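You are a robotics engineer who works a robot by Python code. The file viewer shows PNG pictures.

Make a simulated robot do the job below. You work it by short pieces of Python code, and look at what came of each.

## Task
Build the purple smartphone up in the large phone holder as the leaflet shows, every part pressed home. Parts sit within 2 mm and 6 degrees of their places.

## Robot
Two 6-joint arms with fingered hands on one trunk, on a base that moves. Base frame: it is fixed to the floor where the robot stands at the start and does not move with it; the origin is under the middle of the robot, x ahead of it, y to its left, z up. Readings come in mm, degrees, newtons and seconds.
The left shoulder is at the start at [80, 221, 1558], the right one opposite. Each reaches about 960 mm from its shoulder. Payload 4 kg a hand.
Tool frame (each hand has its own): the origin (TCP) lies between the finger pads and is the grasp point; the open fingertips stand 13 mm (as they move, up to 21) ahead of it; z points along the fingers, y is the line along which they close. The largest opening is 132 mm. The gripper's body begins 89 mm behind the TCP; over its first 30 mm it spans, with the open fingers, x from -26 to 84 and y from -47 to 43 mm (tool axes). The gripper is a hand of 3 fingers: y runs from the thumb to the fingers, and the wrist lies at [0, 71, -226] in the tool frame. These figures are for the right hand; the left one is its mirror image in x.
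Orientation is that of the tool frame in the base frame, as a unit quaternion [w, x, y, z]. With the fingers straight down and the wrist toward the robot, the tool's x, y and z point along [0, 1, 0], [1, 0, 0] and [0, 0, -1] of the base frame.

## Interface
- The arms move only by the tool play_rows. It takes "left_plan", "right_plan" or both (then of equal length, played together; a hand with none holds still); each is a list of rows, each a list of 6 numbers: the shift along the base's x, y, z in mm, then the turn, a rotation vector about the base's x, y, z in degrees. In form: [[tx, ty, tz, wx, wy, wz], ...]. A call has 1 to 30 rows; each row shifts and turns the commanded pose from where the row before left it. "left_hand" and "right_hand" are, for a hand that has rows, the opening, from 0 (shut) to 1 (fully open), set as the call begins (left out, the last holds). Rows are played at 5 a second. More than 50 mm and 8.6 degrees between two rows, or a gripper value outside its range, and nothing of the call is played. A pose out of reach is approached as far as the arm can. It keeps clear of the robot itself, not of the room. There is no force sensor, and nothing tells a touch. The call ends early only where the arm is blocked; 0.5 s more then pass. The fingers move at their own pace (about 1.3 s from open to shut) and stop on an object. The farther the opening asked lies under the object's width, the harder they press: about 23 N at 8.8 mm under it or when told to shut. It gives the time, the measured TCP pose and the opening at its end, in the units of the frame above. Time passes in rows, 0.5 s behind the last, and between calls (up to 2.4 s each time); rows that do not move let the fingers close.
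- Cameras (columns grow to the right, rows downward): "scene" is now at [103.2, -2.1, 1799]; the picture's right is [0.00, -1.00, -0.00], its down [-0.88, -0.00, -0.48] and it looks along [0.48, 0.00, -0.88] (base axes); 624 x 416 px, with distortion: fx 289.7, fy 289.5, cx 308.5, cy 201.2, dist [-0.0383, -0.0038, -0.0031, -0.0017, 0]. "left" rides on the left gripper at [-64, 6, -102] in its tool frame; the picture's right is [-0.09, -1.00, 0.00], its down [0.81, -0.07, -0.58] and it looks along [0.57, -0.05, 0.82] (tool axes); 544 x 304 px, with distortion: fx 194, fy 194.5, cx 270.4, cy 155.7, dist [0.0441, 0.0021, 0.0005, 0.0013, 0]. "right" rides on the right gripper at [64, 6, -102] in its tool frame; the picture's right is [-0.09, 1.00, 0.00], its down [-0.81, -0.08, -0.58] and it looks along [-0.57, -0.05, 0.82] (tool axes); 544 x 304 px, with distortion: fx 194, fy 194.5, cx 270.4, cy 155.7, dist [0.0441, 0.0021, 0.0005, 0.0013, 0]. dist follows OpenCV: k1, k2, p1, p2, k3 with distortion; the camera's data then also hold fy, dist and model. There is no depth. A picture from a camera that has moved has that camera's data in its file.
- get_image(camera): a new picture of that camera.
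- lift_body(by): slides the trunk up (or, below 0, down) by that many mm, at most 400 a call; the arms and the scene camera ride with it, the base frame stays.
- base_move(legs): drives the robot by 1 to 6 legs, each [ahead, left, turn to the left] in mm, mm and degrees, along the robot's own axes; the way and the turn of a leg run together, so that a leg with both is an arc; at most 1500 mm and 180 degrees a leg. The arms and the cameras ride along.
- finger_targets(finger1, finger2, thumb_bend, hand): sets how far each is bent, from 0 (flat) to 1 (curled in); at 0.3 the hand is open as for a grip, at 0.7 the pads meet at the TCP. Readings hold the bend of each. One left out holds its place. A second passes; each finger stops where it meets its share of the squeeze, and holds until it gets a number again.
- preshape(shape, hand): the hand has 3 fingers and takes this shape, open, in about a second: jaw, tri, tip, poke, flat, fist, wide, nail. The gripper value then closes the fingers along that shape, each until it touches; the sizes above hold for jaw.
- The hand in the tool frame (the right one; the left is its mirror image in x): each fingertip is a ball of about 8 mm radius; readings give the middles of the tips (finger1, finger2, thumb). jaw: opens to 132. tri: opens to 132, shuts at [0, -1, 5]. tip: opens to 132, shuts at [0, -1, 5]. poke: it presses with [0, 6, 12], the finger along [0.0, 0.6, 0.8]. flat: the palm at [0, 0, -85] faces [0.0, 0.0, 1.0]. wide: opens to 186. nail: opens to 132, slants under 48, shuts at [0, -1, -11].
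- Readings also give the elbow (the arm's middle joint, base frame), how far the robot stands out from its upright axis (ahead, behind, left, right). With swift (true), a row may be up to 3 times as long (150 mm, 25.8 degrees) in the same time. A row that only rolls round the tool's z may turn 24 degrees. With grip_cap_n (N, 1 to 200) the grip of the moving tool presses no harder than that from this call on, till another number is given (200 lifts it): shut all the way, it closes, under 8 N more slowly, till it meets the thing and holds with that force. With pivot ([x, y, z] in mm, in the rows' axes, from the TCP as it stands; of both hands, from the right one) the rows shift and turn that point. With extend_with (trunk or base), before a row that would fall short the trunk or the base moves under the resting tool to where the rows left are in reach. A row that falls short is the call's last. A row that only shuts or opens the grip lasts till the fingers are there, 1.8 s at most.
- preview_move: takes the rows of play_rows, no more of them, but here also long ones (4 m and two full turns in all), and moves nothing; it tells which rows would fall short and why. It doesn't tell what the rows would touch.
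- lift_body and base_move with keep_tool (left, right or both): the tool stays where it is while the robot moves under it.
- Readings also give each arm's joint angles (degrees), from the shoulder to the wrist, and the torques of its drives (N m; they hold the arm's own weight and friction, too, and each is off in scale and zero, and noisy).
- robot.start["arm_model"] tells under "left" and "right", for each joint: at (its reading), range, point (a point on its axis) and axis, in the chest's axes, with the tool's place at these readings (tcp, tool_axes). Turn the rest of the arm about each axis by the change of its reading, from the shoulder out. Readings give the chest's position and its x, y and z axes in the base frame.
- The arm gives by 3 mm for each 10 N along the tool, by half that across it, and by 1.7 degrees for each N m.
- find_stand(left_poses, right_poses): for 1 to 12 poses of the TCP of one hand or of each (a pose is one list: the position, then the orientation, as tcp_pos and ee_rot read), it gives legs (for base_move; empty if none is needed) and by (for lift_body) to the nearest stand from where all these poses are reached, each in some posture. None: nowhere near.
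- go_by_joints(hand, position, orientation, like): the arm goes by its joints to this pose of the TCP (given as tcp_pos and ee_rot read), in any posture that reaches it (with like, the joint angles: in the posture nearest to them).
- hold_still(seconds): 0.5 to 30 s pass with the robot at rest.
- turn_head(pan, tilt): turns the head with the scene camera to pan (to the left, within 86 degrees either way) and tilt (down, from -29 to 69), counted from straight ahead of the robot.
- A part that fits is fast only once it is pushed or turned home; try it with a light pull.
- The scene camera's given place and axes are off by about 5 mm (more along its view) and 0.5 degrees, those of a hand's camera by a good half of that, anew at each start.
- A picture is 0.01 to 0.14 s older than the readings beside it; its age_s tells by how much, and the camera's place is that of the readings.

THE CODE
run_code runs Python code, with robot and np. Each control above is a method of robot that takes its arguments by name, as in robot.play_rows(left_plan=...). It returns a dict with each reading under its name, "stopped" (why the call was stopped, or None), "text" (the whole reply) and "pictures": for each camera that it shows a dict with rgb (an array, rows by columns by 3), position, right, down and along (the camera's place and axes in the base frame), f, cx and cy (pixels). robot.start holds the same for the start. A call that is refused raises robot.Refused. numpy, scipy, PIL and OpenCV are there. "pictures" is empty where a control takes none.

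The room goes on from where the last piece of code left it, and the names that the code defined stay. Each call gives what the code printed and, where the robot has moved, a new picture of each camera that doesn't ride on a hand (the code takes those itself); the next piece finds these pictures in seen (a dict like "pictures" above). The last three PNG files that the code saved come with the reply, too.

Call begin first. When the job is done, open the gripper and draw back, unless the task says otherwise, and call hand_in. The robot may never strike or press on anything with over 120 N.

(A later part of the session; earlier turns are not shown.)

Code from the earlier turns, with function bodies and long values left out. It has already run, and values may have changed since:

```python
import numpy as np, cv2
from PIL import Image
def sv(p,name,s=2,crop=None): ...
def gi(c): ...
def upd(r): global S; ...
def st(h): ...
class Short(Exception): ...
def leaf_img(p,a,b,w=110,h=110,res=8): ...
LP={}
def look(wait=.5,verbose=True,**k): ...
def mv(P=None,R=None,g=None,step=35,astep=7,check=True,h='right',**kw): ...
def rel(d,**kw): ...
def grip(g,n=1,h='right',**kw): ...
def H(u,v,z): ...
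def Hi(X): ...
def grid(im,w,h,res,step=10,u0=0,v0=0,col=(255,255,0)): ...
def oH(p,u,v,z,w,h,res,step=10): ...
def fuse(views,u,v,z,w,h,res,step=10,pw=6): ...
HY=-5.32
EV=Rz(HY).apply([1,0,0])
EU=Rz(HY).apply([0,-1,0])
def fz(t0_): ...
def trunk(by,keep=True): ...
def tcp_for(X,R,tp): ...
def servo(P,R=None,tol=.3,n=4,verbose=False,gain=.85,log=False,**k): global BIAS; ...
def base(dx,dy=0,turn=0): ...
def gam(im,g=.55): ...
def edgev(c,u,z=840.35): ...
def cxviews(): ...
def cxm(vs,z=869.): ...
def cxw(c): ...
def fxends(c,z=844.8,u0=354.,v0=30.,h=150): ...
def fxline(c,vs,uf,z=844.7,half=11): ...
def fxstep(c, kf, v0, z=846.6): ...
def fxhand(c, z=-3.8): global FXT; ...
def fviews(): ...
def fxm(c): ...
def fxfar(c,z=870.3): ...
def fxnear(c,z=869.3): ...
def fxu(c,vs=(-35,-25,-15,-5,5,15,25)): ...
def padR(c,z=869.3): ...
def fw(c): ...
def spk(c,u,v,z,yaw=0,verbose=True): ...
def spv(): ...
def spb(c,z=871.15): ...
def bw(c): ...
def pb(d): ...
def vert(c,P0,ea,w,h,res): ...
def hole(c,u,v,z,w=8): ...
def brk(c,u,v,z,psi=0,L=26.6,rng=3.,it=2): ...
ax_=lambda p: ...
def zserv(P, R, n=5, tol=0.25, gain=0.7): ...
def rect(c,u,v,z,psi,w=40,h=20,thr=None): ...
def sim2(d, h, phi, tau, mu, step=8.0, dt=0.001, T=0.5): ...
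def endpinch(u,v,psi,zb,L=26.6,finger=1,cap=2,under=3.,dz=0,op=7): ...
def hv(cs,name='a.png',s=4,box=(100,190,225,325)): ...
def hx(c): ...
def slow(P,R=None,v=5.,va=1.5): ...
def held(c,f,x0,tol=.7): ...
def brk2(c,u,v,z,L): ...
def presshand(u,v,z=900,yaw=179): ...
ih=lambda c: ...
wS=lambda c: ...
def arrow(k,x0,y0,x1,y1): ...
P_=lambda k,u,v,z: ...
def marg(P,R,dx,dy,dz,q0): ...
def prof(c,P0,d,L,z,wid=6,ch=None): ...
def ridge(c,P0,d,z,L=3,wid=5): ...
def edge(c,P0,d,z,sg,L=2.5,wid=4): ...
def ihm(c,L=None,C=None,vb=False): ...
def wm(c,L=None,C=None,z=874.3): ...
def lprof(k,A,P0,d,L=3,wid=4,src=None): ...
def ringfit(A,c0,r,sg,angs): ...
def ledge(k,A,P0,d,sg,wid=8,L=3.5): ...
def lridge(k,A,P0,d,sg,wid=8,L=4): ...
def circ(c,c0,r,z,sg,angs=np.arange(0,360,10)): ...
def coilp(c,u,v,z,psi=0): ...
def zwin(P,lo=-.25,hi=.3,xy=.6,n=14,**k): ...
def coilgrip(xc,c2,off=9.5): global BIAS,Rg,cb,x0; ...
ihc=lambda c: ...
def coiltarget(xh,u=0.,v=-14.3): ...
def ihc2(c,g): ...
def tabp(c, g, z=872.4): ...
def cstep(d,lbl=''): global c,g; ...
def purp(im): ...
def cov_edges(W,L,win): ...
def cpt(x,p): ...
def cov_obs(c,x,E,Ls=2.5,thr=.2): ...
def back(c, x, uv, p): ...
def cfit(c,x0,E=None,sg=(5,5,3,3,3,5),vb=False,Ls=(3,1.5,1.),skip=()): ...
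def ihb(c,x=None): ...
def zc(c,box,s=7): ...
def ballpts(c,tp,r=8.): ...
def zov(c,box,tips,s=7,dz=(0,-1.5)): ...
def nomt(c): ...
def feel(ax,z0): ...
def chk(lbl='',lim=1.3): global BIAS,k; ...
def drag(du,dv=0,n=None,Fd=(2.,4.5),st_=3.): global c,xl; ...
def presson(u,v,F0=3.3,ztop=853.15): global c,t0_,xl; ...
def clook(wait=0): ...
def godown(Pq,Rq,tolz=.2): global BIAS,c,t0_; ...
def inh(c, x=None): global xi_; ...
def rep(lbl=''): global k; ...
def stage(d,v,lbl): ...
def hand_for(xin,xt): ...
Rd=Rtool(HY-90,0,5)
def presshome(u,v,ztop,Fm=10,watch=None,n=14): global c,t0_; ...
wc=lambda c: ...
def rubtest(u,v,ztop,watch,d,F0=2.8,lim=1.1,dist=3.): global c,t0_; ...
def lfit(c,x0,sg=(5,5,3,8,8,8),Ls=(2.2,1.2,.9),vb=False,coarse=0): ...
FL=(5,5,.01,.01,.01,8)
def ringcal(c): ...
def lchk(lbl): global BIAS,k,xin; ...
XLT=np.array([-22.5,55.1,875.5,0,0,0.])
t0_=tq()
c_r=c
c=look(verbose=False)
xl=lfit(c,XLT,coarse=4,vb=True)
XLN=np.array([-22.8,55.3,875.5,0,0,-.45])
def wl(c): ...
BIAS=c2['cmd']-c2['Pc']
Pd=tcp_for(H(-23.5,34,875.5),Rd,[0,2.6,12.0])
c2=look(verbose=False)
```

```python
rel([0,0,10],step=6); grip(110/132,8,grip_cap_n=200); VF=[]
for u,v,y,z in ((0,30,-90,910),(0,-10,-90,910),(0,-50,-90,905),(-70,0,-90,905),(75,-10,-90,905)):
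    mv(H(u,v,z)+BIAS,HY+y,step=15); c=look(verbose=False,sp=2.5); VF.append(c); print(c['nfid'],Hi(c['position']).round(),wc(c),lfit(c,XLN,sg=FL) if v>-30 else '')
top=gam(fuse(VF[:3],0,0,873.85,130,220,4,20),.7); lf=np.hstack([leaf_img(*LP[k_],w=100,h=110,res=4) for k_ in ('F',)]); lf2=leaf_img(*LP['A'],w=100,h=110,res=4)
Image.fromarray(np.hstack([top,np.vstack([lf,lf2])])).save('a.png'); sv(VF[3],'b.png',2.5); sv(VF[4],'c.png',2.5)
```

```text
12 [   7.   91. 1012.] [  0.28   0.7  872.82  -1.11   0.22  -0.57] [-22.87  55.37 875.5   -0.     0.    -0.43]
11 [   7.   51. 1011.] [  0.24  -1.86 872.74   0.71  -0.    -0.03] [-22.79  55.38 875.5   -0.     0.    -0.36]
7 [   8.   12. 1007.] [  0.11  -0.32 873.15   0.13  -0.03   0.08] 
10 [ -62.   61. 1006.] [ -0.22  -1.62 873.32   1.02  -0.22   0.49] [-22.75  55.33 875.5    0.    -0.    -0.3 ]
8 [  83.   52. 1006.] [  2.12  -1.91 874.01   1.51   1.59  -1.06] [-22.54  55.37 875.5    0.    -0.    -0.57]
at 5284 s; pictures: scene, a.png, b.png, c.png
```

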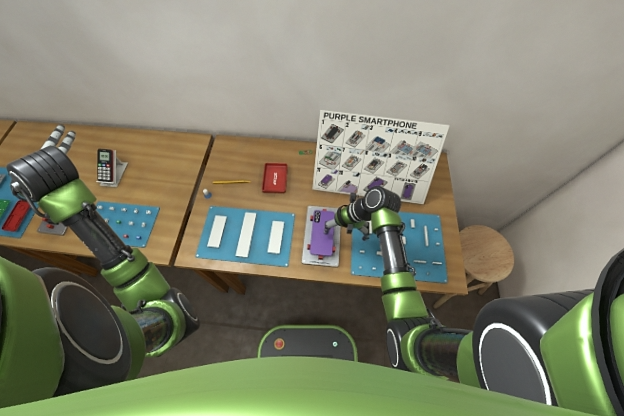

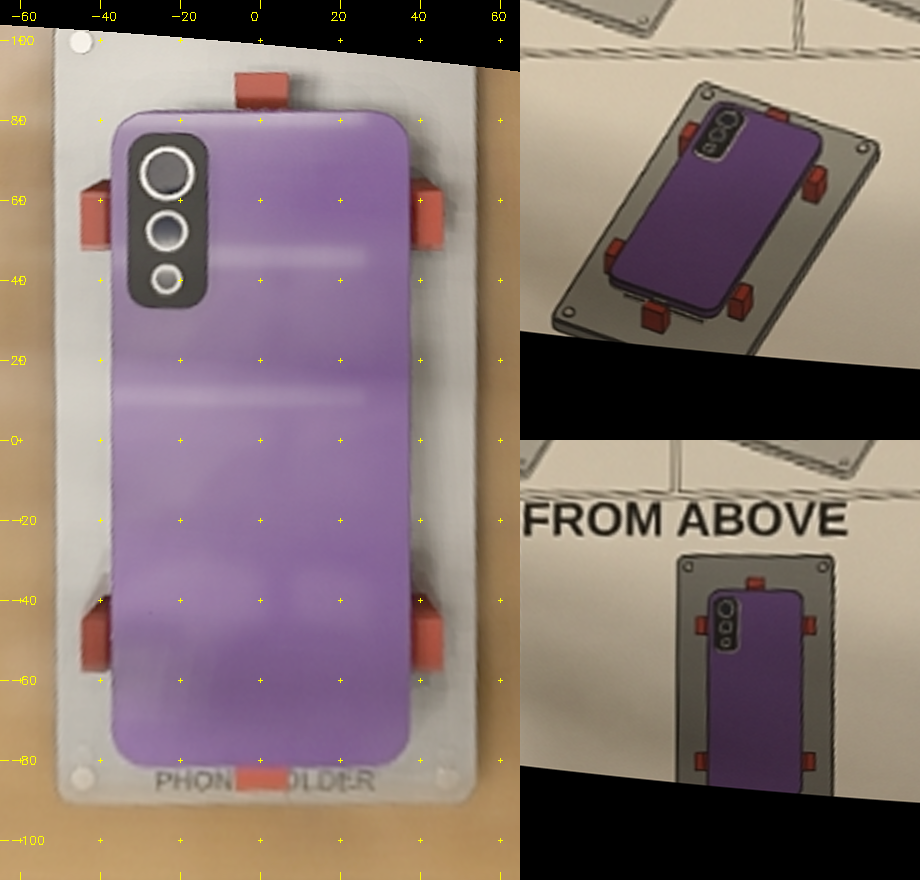

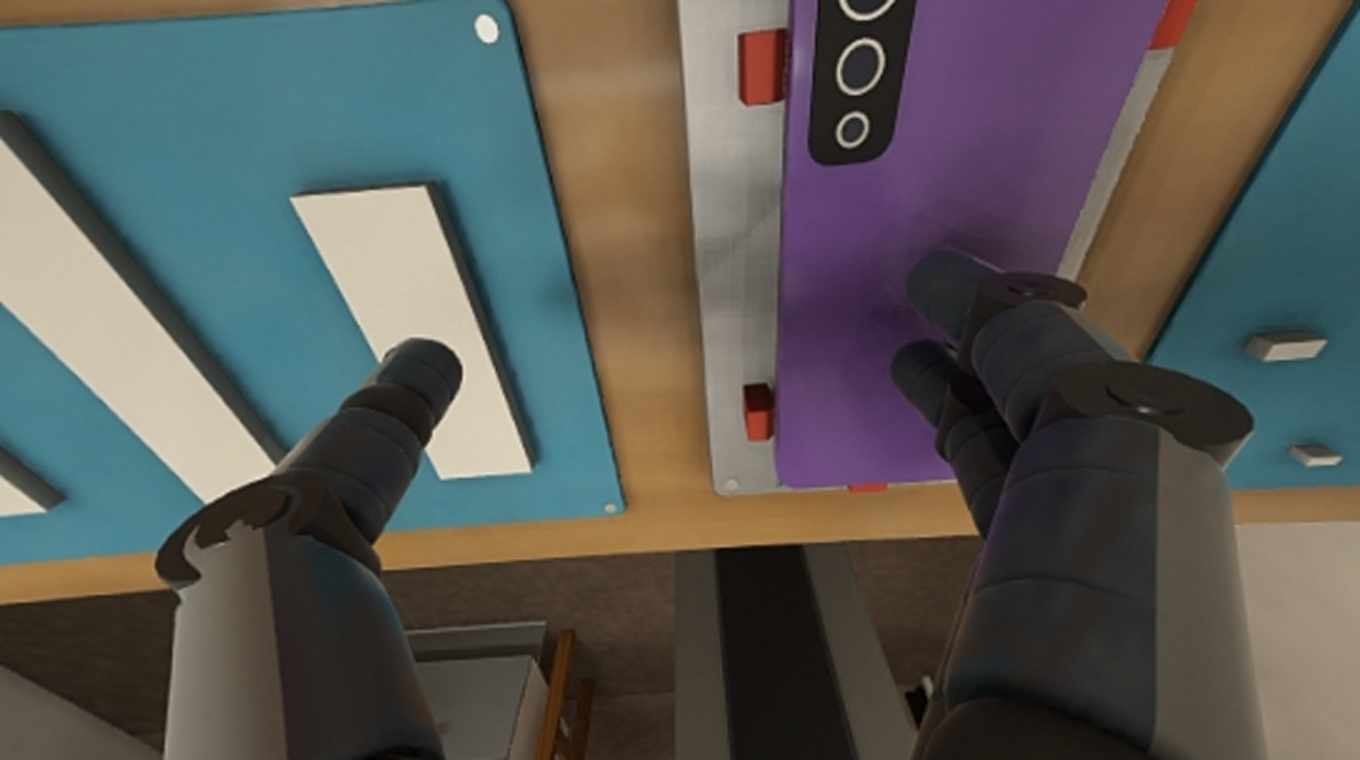

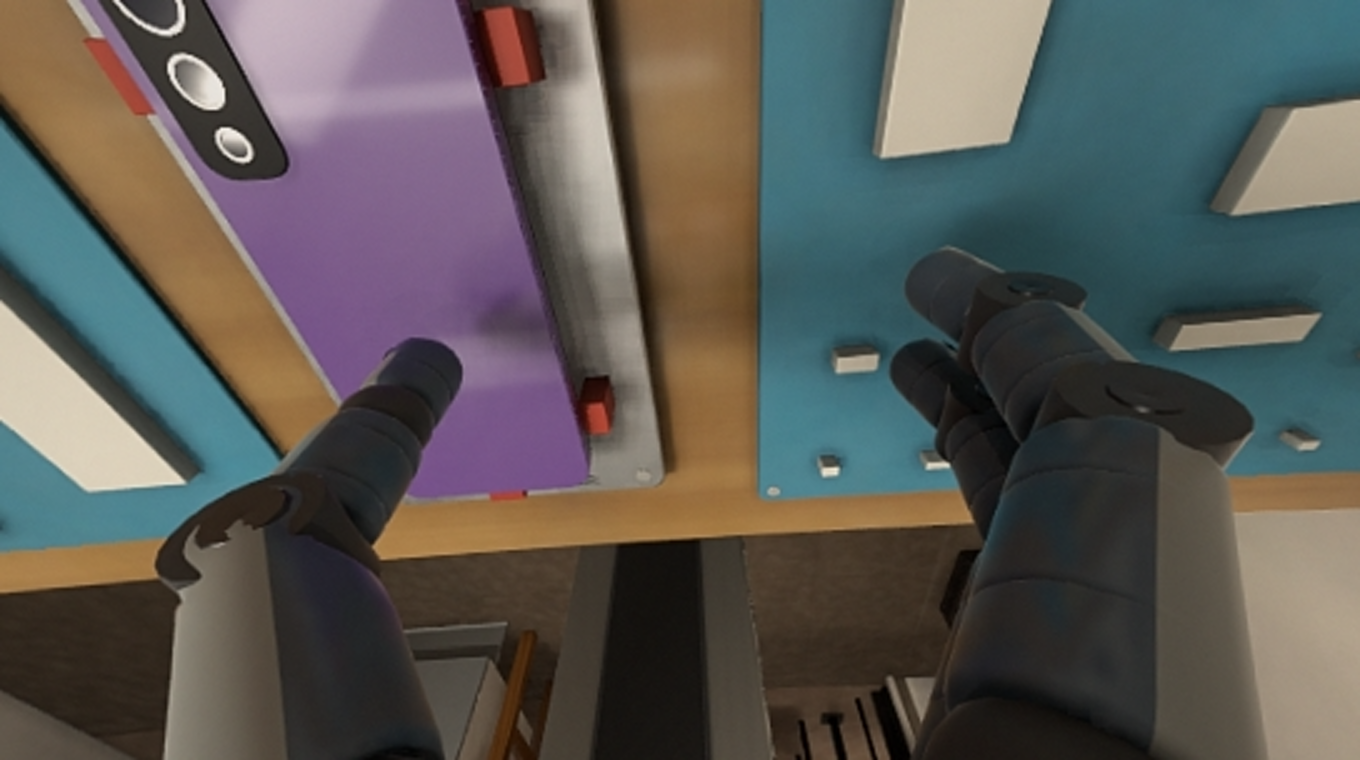

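```python
mv(H(150,-10,960)+BIAS,HY-90,step=15); grip(1,5); mv(H(265,20,1010)+BIAS,HY-90,step=20); cm=look(verbose=False,sp=3); sv(cm,'b.png',2)
try: mv(H(330,-120,1080)+BIAS,HY-90,step=20)
except Short as e: print(e)
upd(robot.hold_still(seconds=2)); st('right'); st('left')
p=gi('scene'); s0=robot.start['pictures']['scene']
Image.fromarray(np.vstack([cv2.resize(s0['rgb'],None,fx=2,fy=2,interpolation=cv2.INTER_CUBIC)[100:700],cv2.resize(p['rgb'],None,fx=2,fy=2,interpolation=cv2.INTER_CUBIC)[100:700]])).save('a.png')
```

```text
right hand would fall short: row 1, 2, 3, 4, 5, 6 (row 1: joint 5 at its end (1 is at the shoulder); short by 17.0 mm and 0.0 degrees; no clear posture reaches the last pose from here; it does with the base -141.0 mm ahead and -141.0 to the left; it does with the tool turned by [-23.0, -19.0, 0.0] degrees about the base axes; with extend_with the robot looks for a place from which the rows are in reach)
right fingertips at the last pose, as now bent (base frame): [[475.0, -429.0, 1075.0], [451.0, -426.0, 1075.0], [477.0, -278.0, 1076.0]]
right t 5292.5 [ 614.  -301.2 1009.5] rv [ -0.2   0.  -95.4] gap 131.7 J [23.6, 6.7, 0.0, 99.9, 42.0, -114.2, 87.3] chestz 1542.1
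left t 5292.5 [ 626.9  609.9 1276.9] rv [ 48.  -44.9 -26.2] gap 131.6 J [38.1, 8.7, 0.0, 128.7, -30.2, -91.2, -60.6] chestz 1542.1
at 5293 s; pictures: scene, b.png, a.png
```

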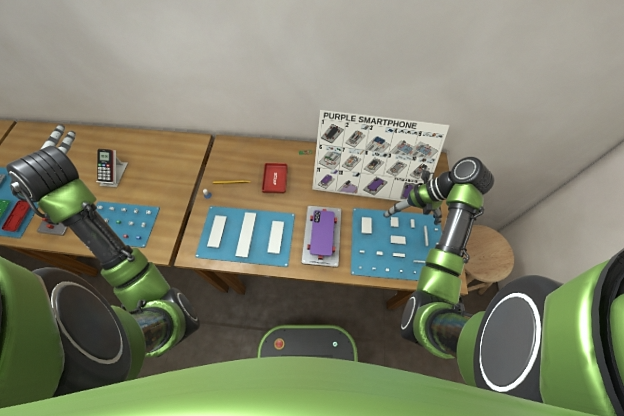

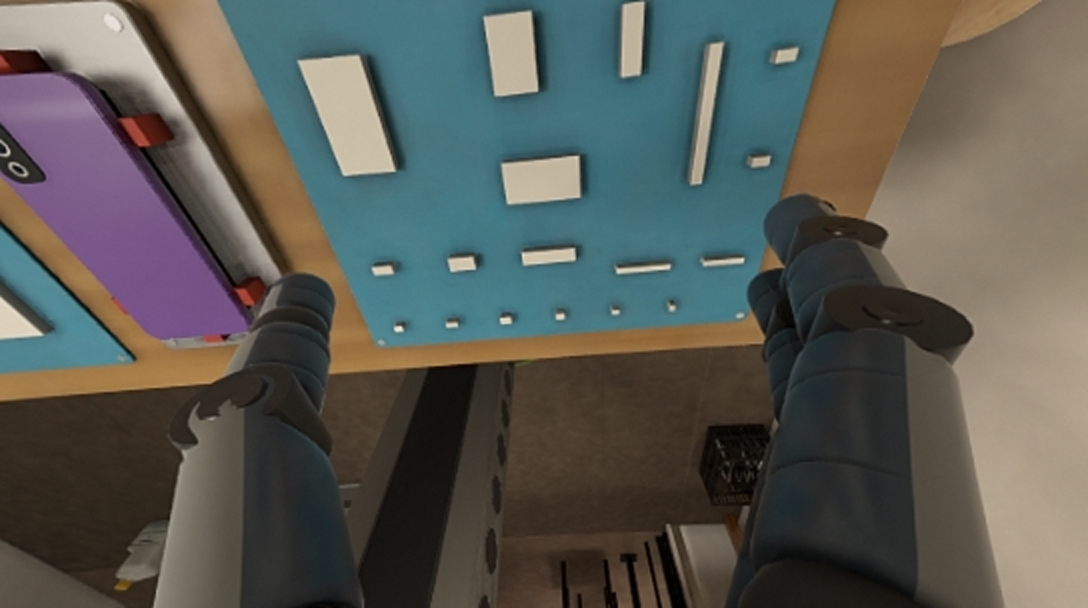

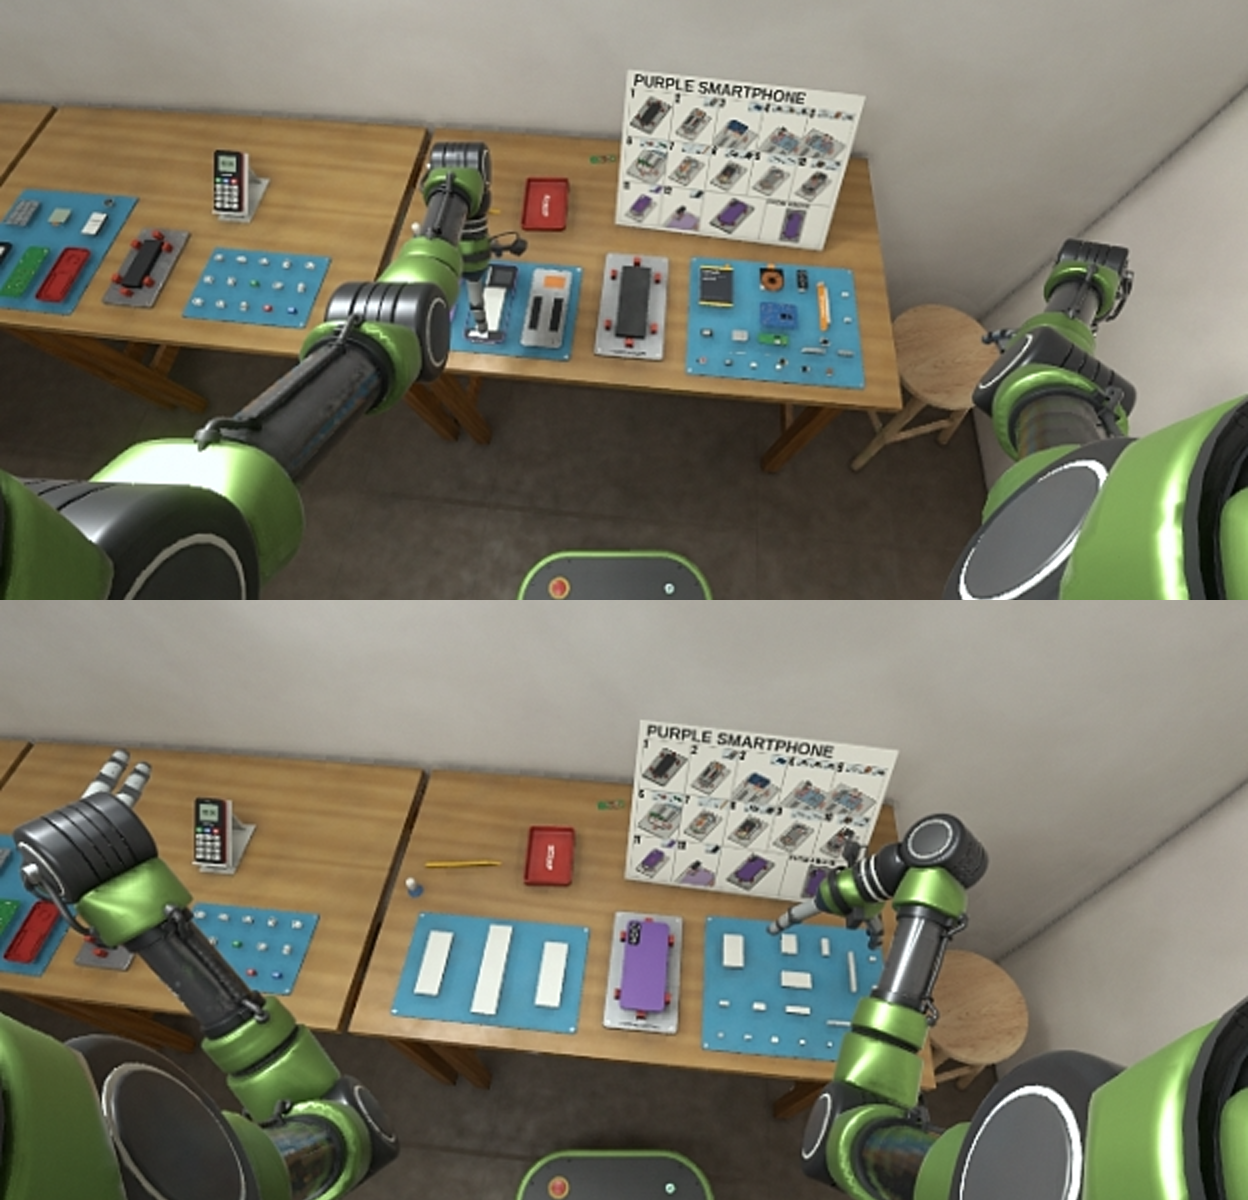

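```python
trunk(40,keep=False); base(-135,0); upd(robot.hold_still(seconds=3)); st('right'); st('left'); p=gi('scene'); sv(p,'a.png',4,crop=(200,120,450,270))
```

```text
trunk 1542.1 -> 1581.1 read-cmd [-1.6  0.5  1.4]
base [142.2  14.1   0.1] -> [6.9, 16.1, -0.0]
right t 5299.5 [ 479.1 -303.2 1049.1] rv [ -0.2   0.  -95.5] gap 131.7 J [23.6, 6.8, 0.0, 100.0, 42.0, -114.3, 87.3] chestz 1581.5
left t 5299.5 [ 492.7  608.1 1317.5] rv [ 47.8 -44.9 -26.4] gap 131.6 J [38.2, 8.8, 0.0, 128.8, -30.2, -91.3, -60.7] chestz 1581.5
at 5300 s; pictures: scene, a.png
```

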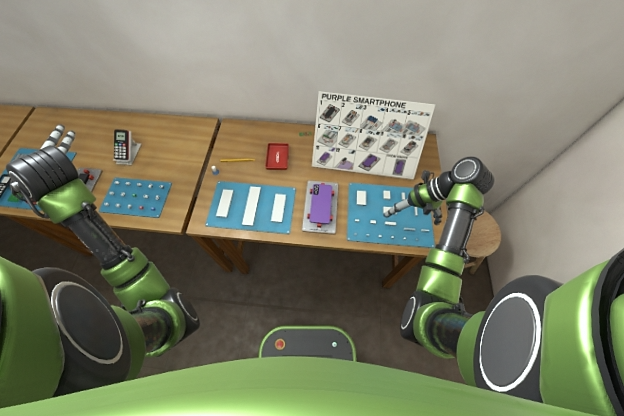

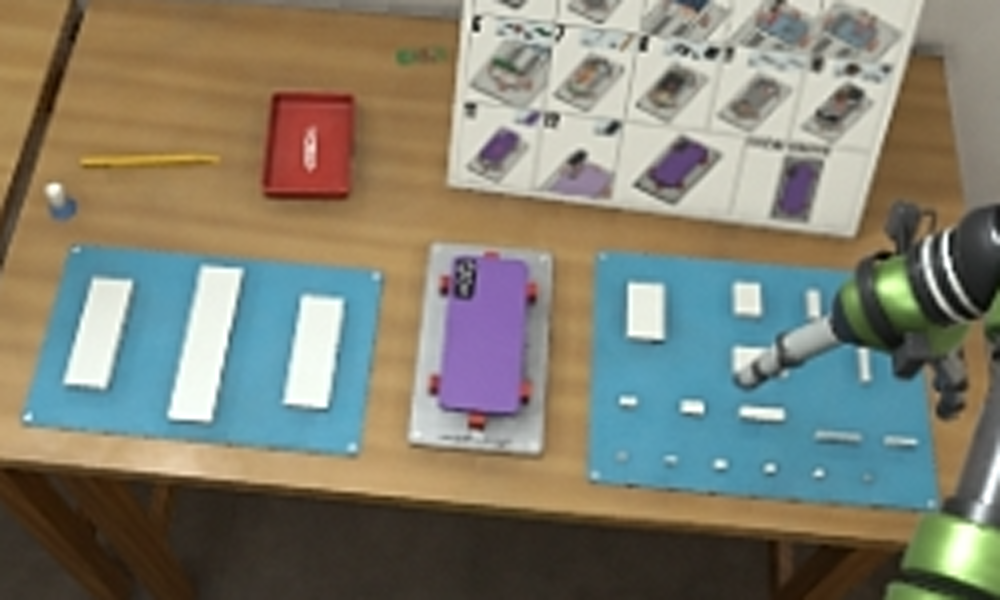

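Request:
hand_in()

```text
Handed in.
```

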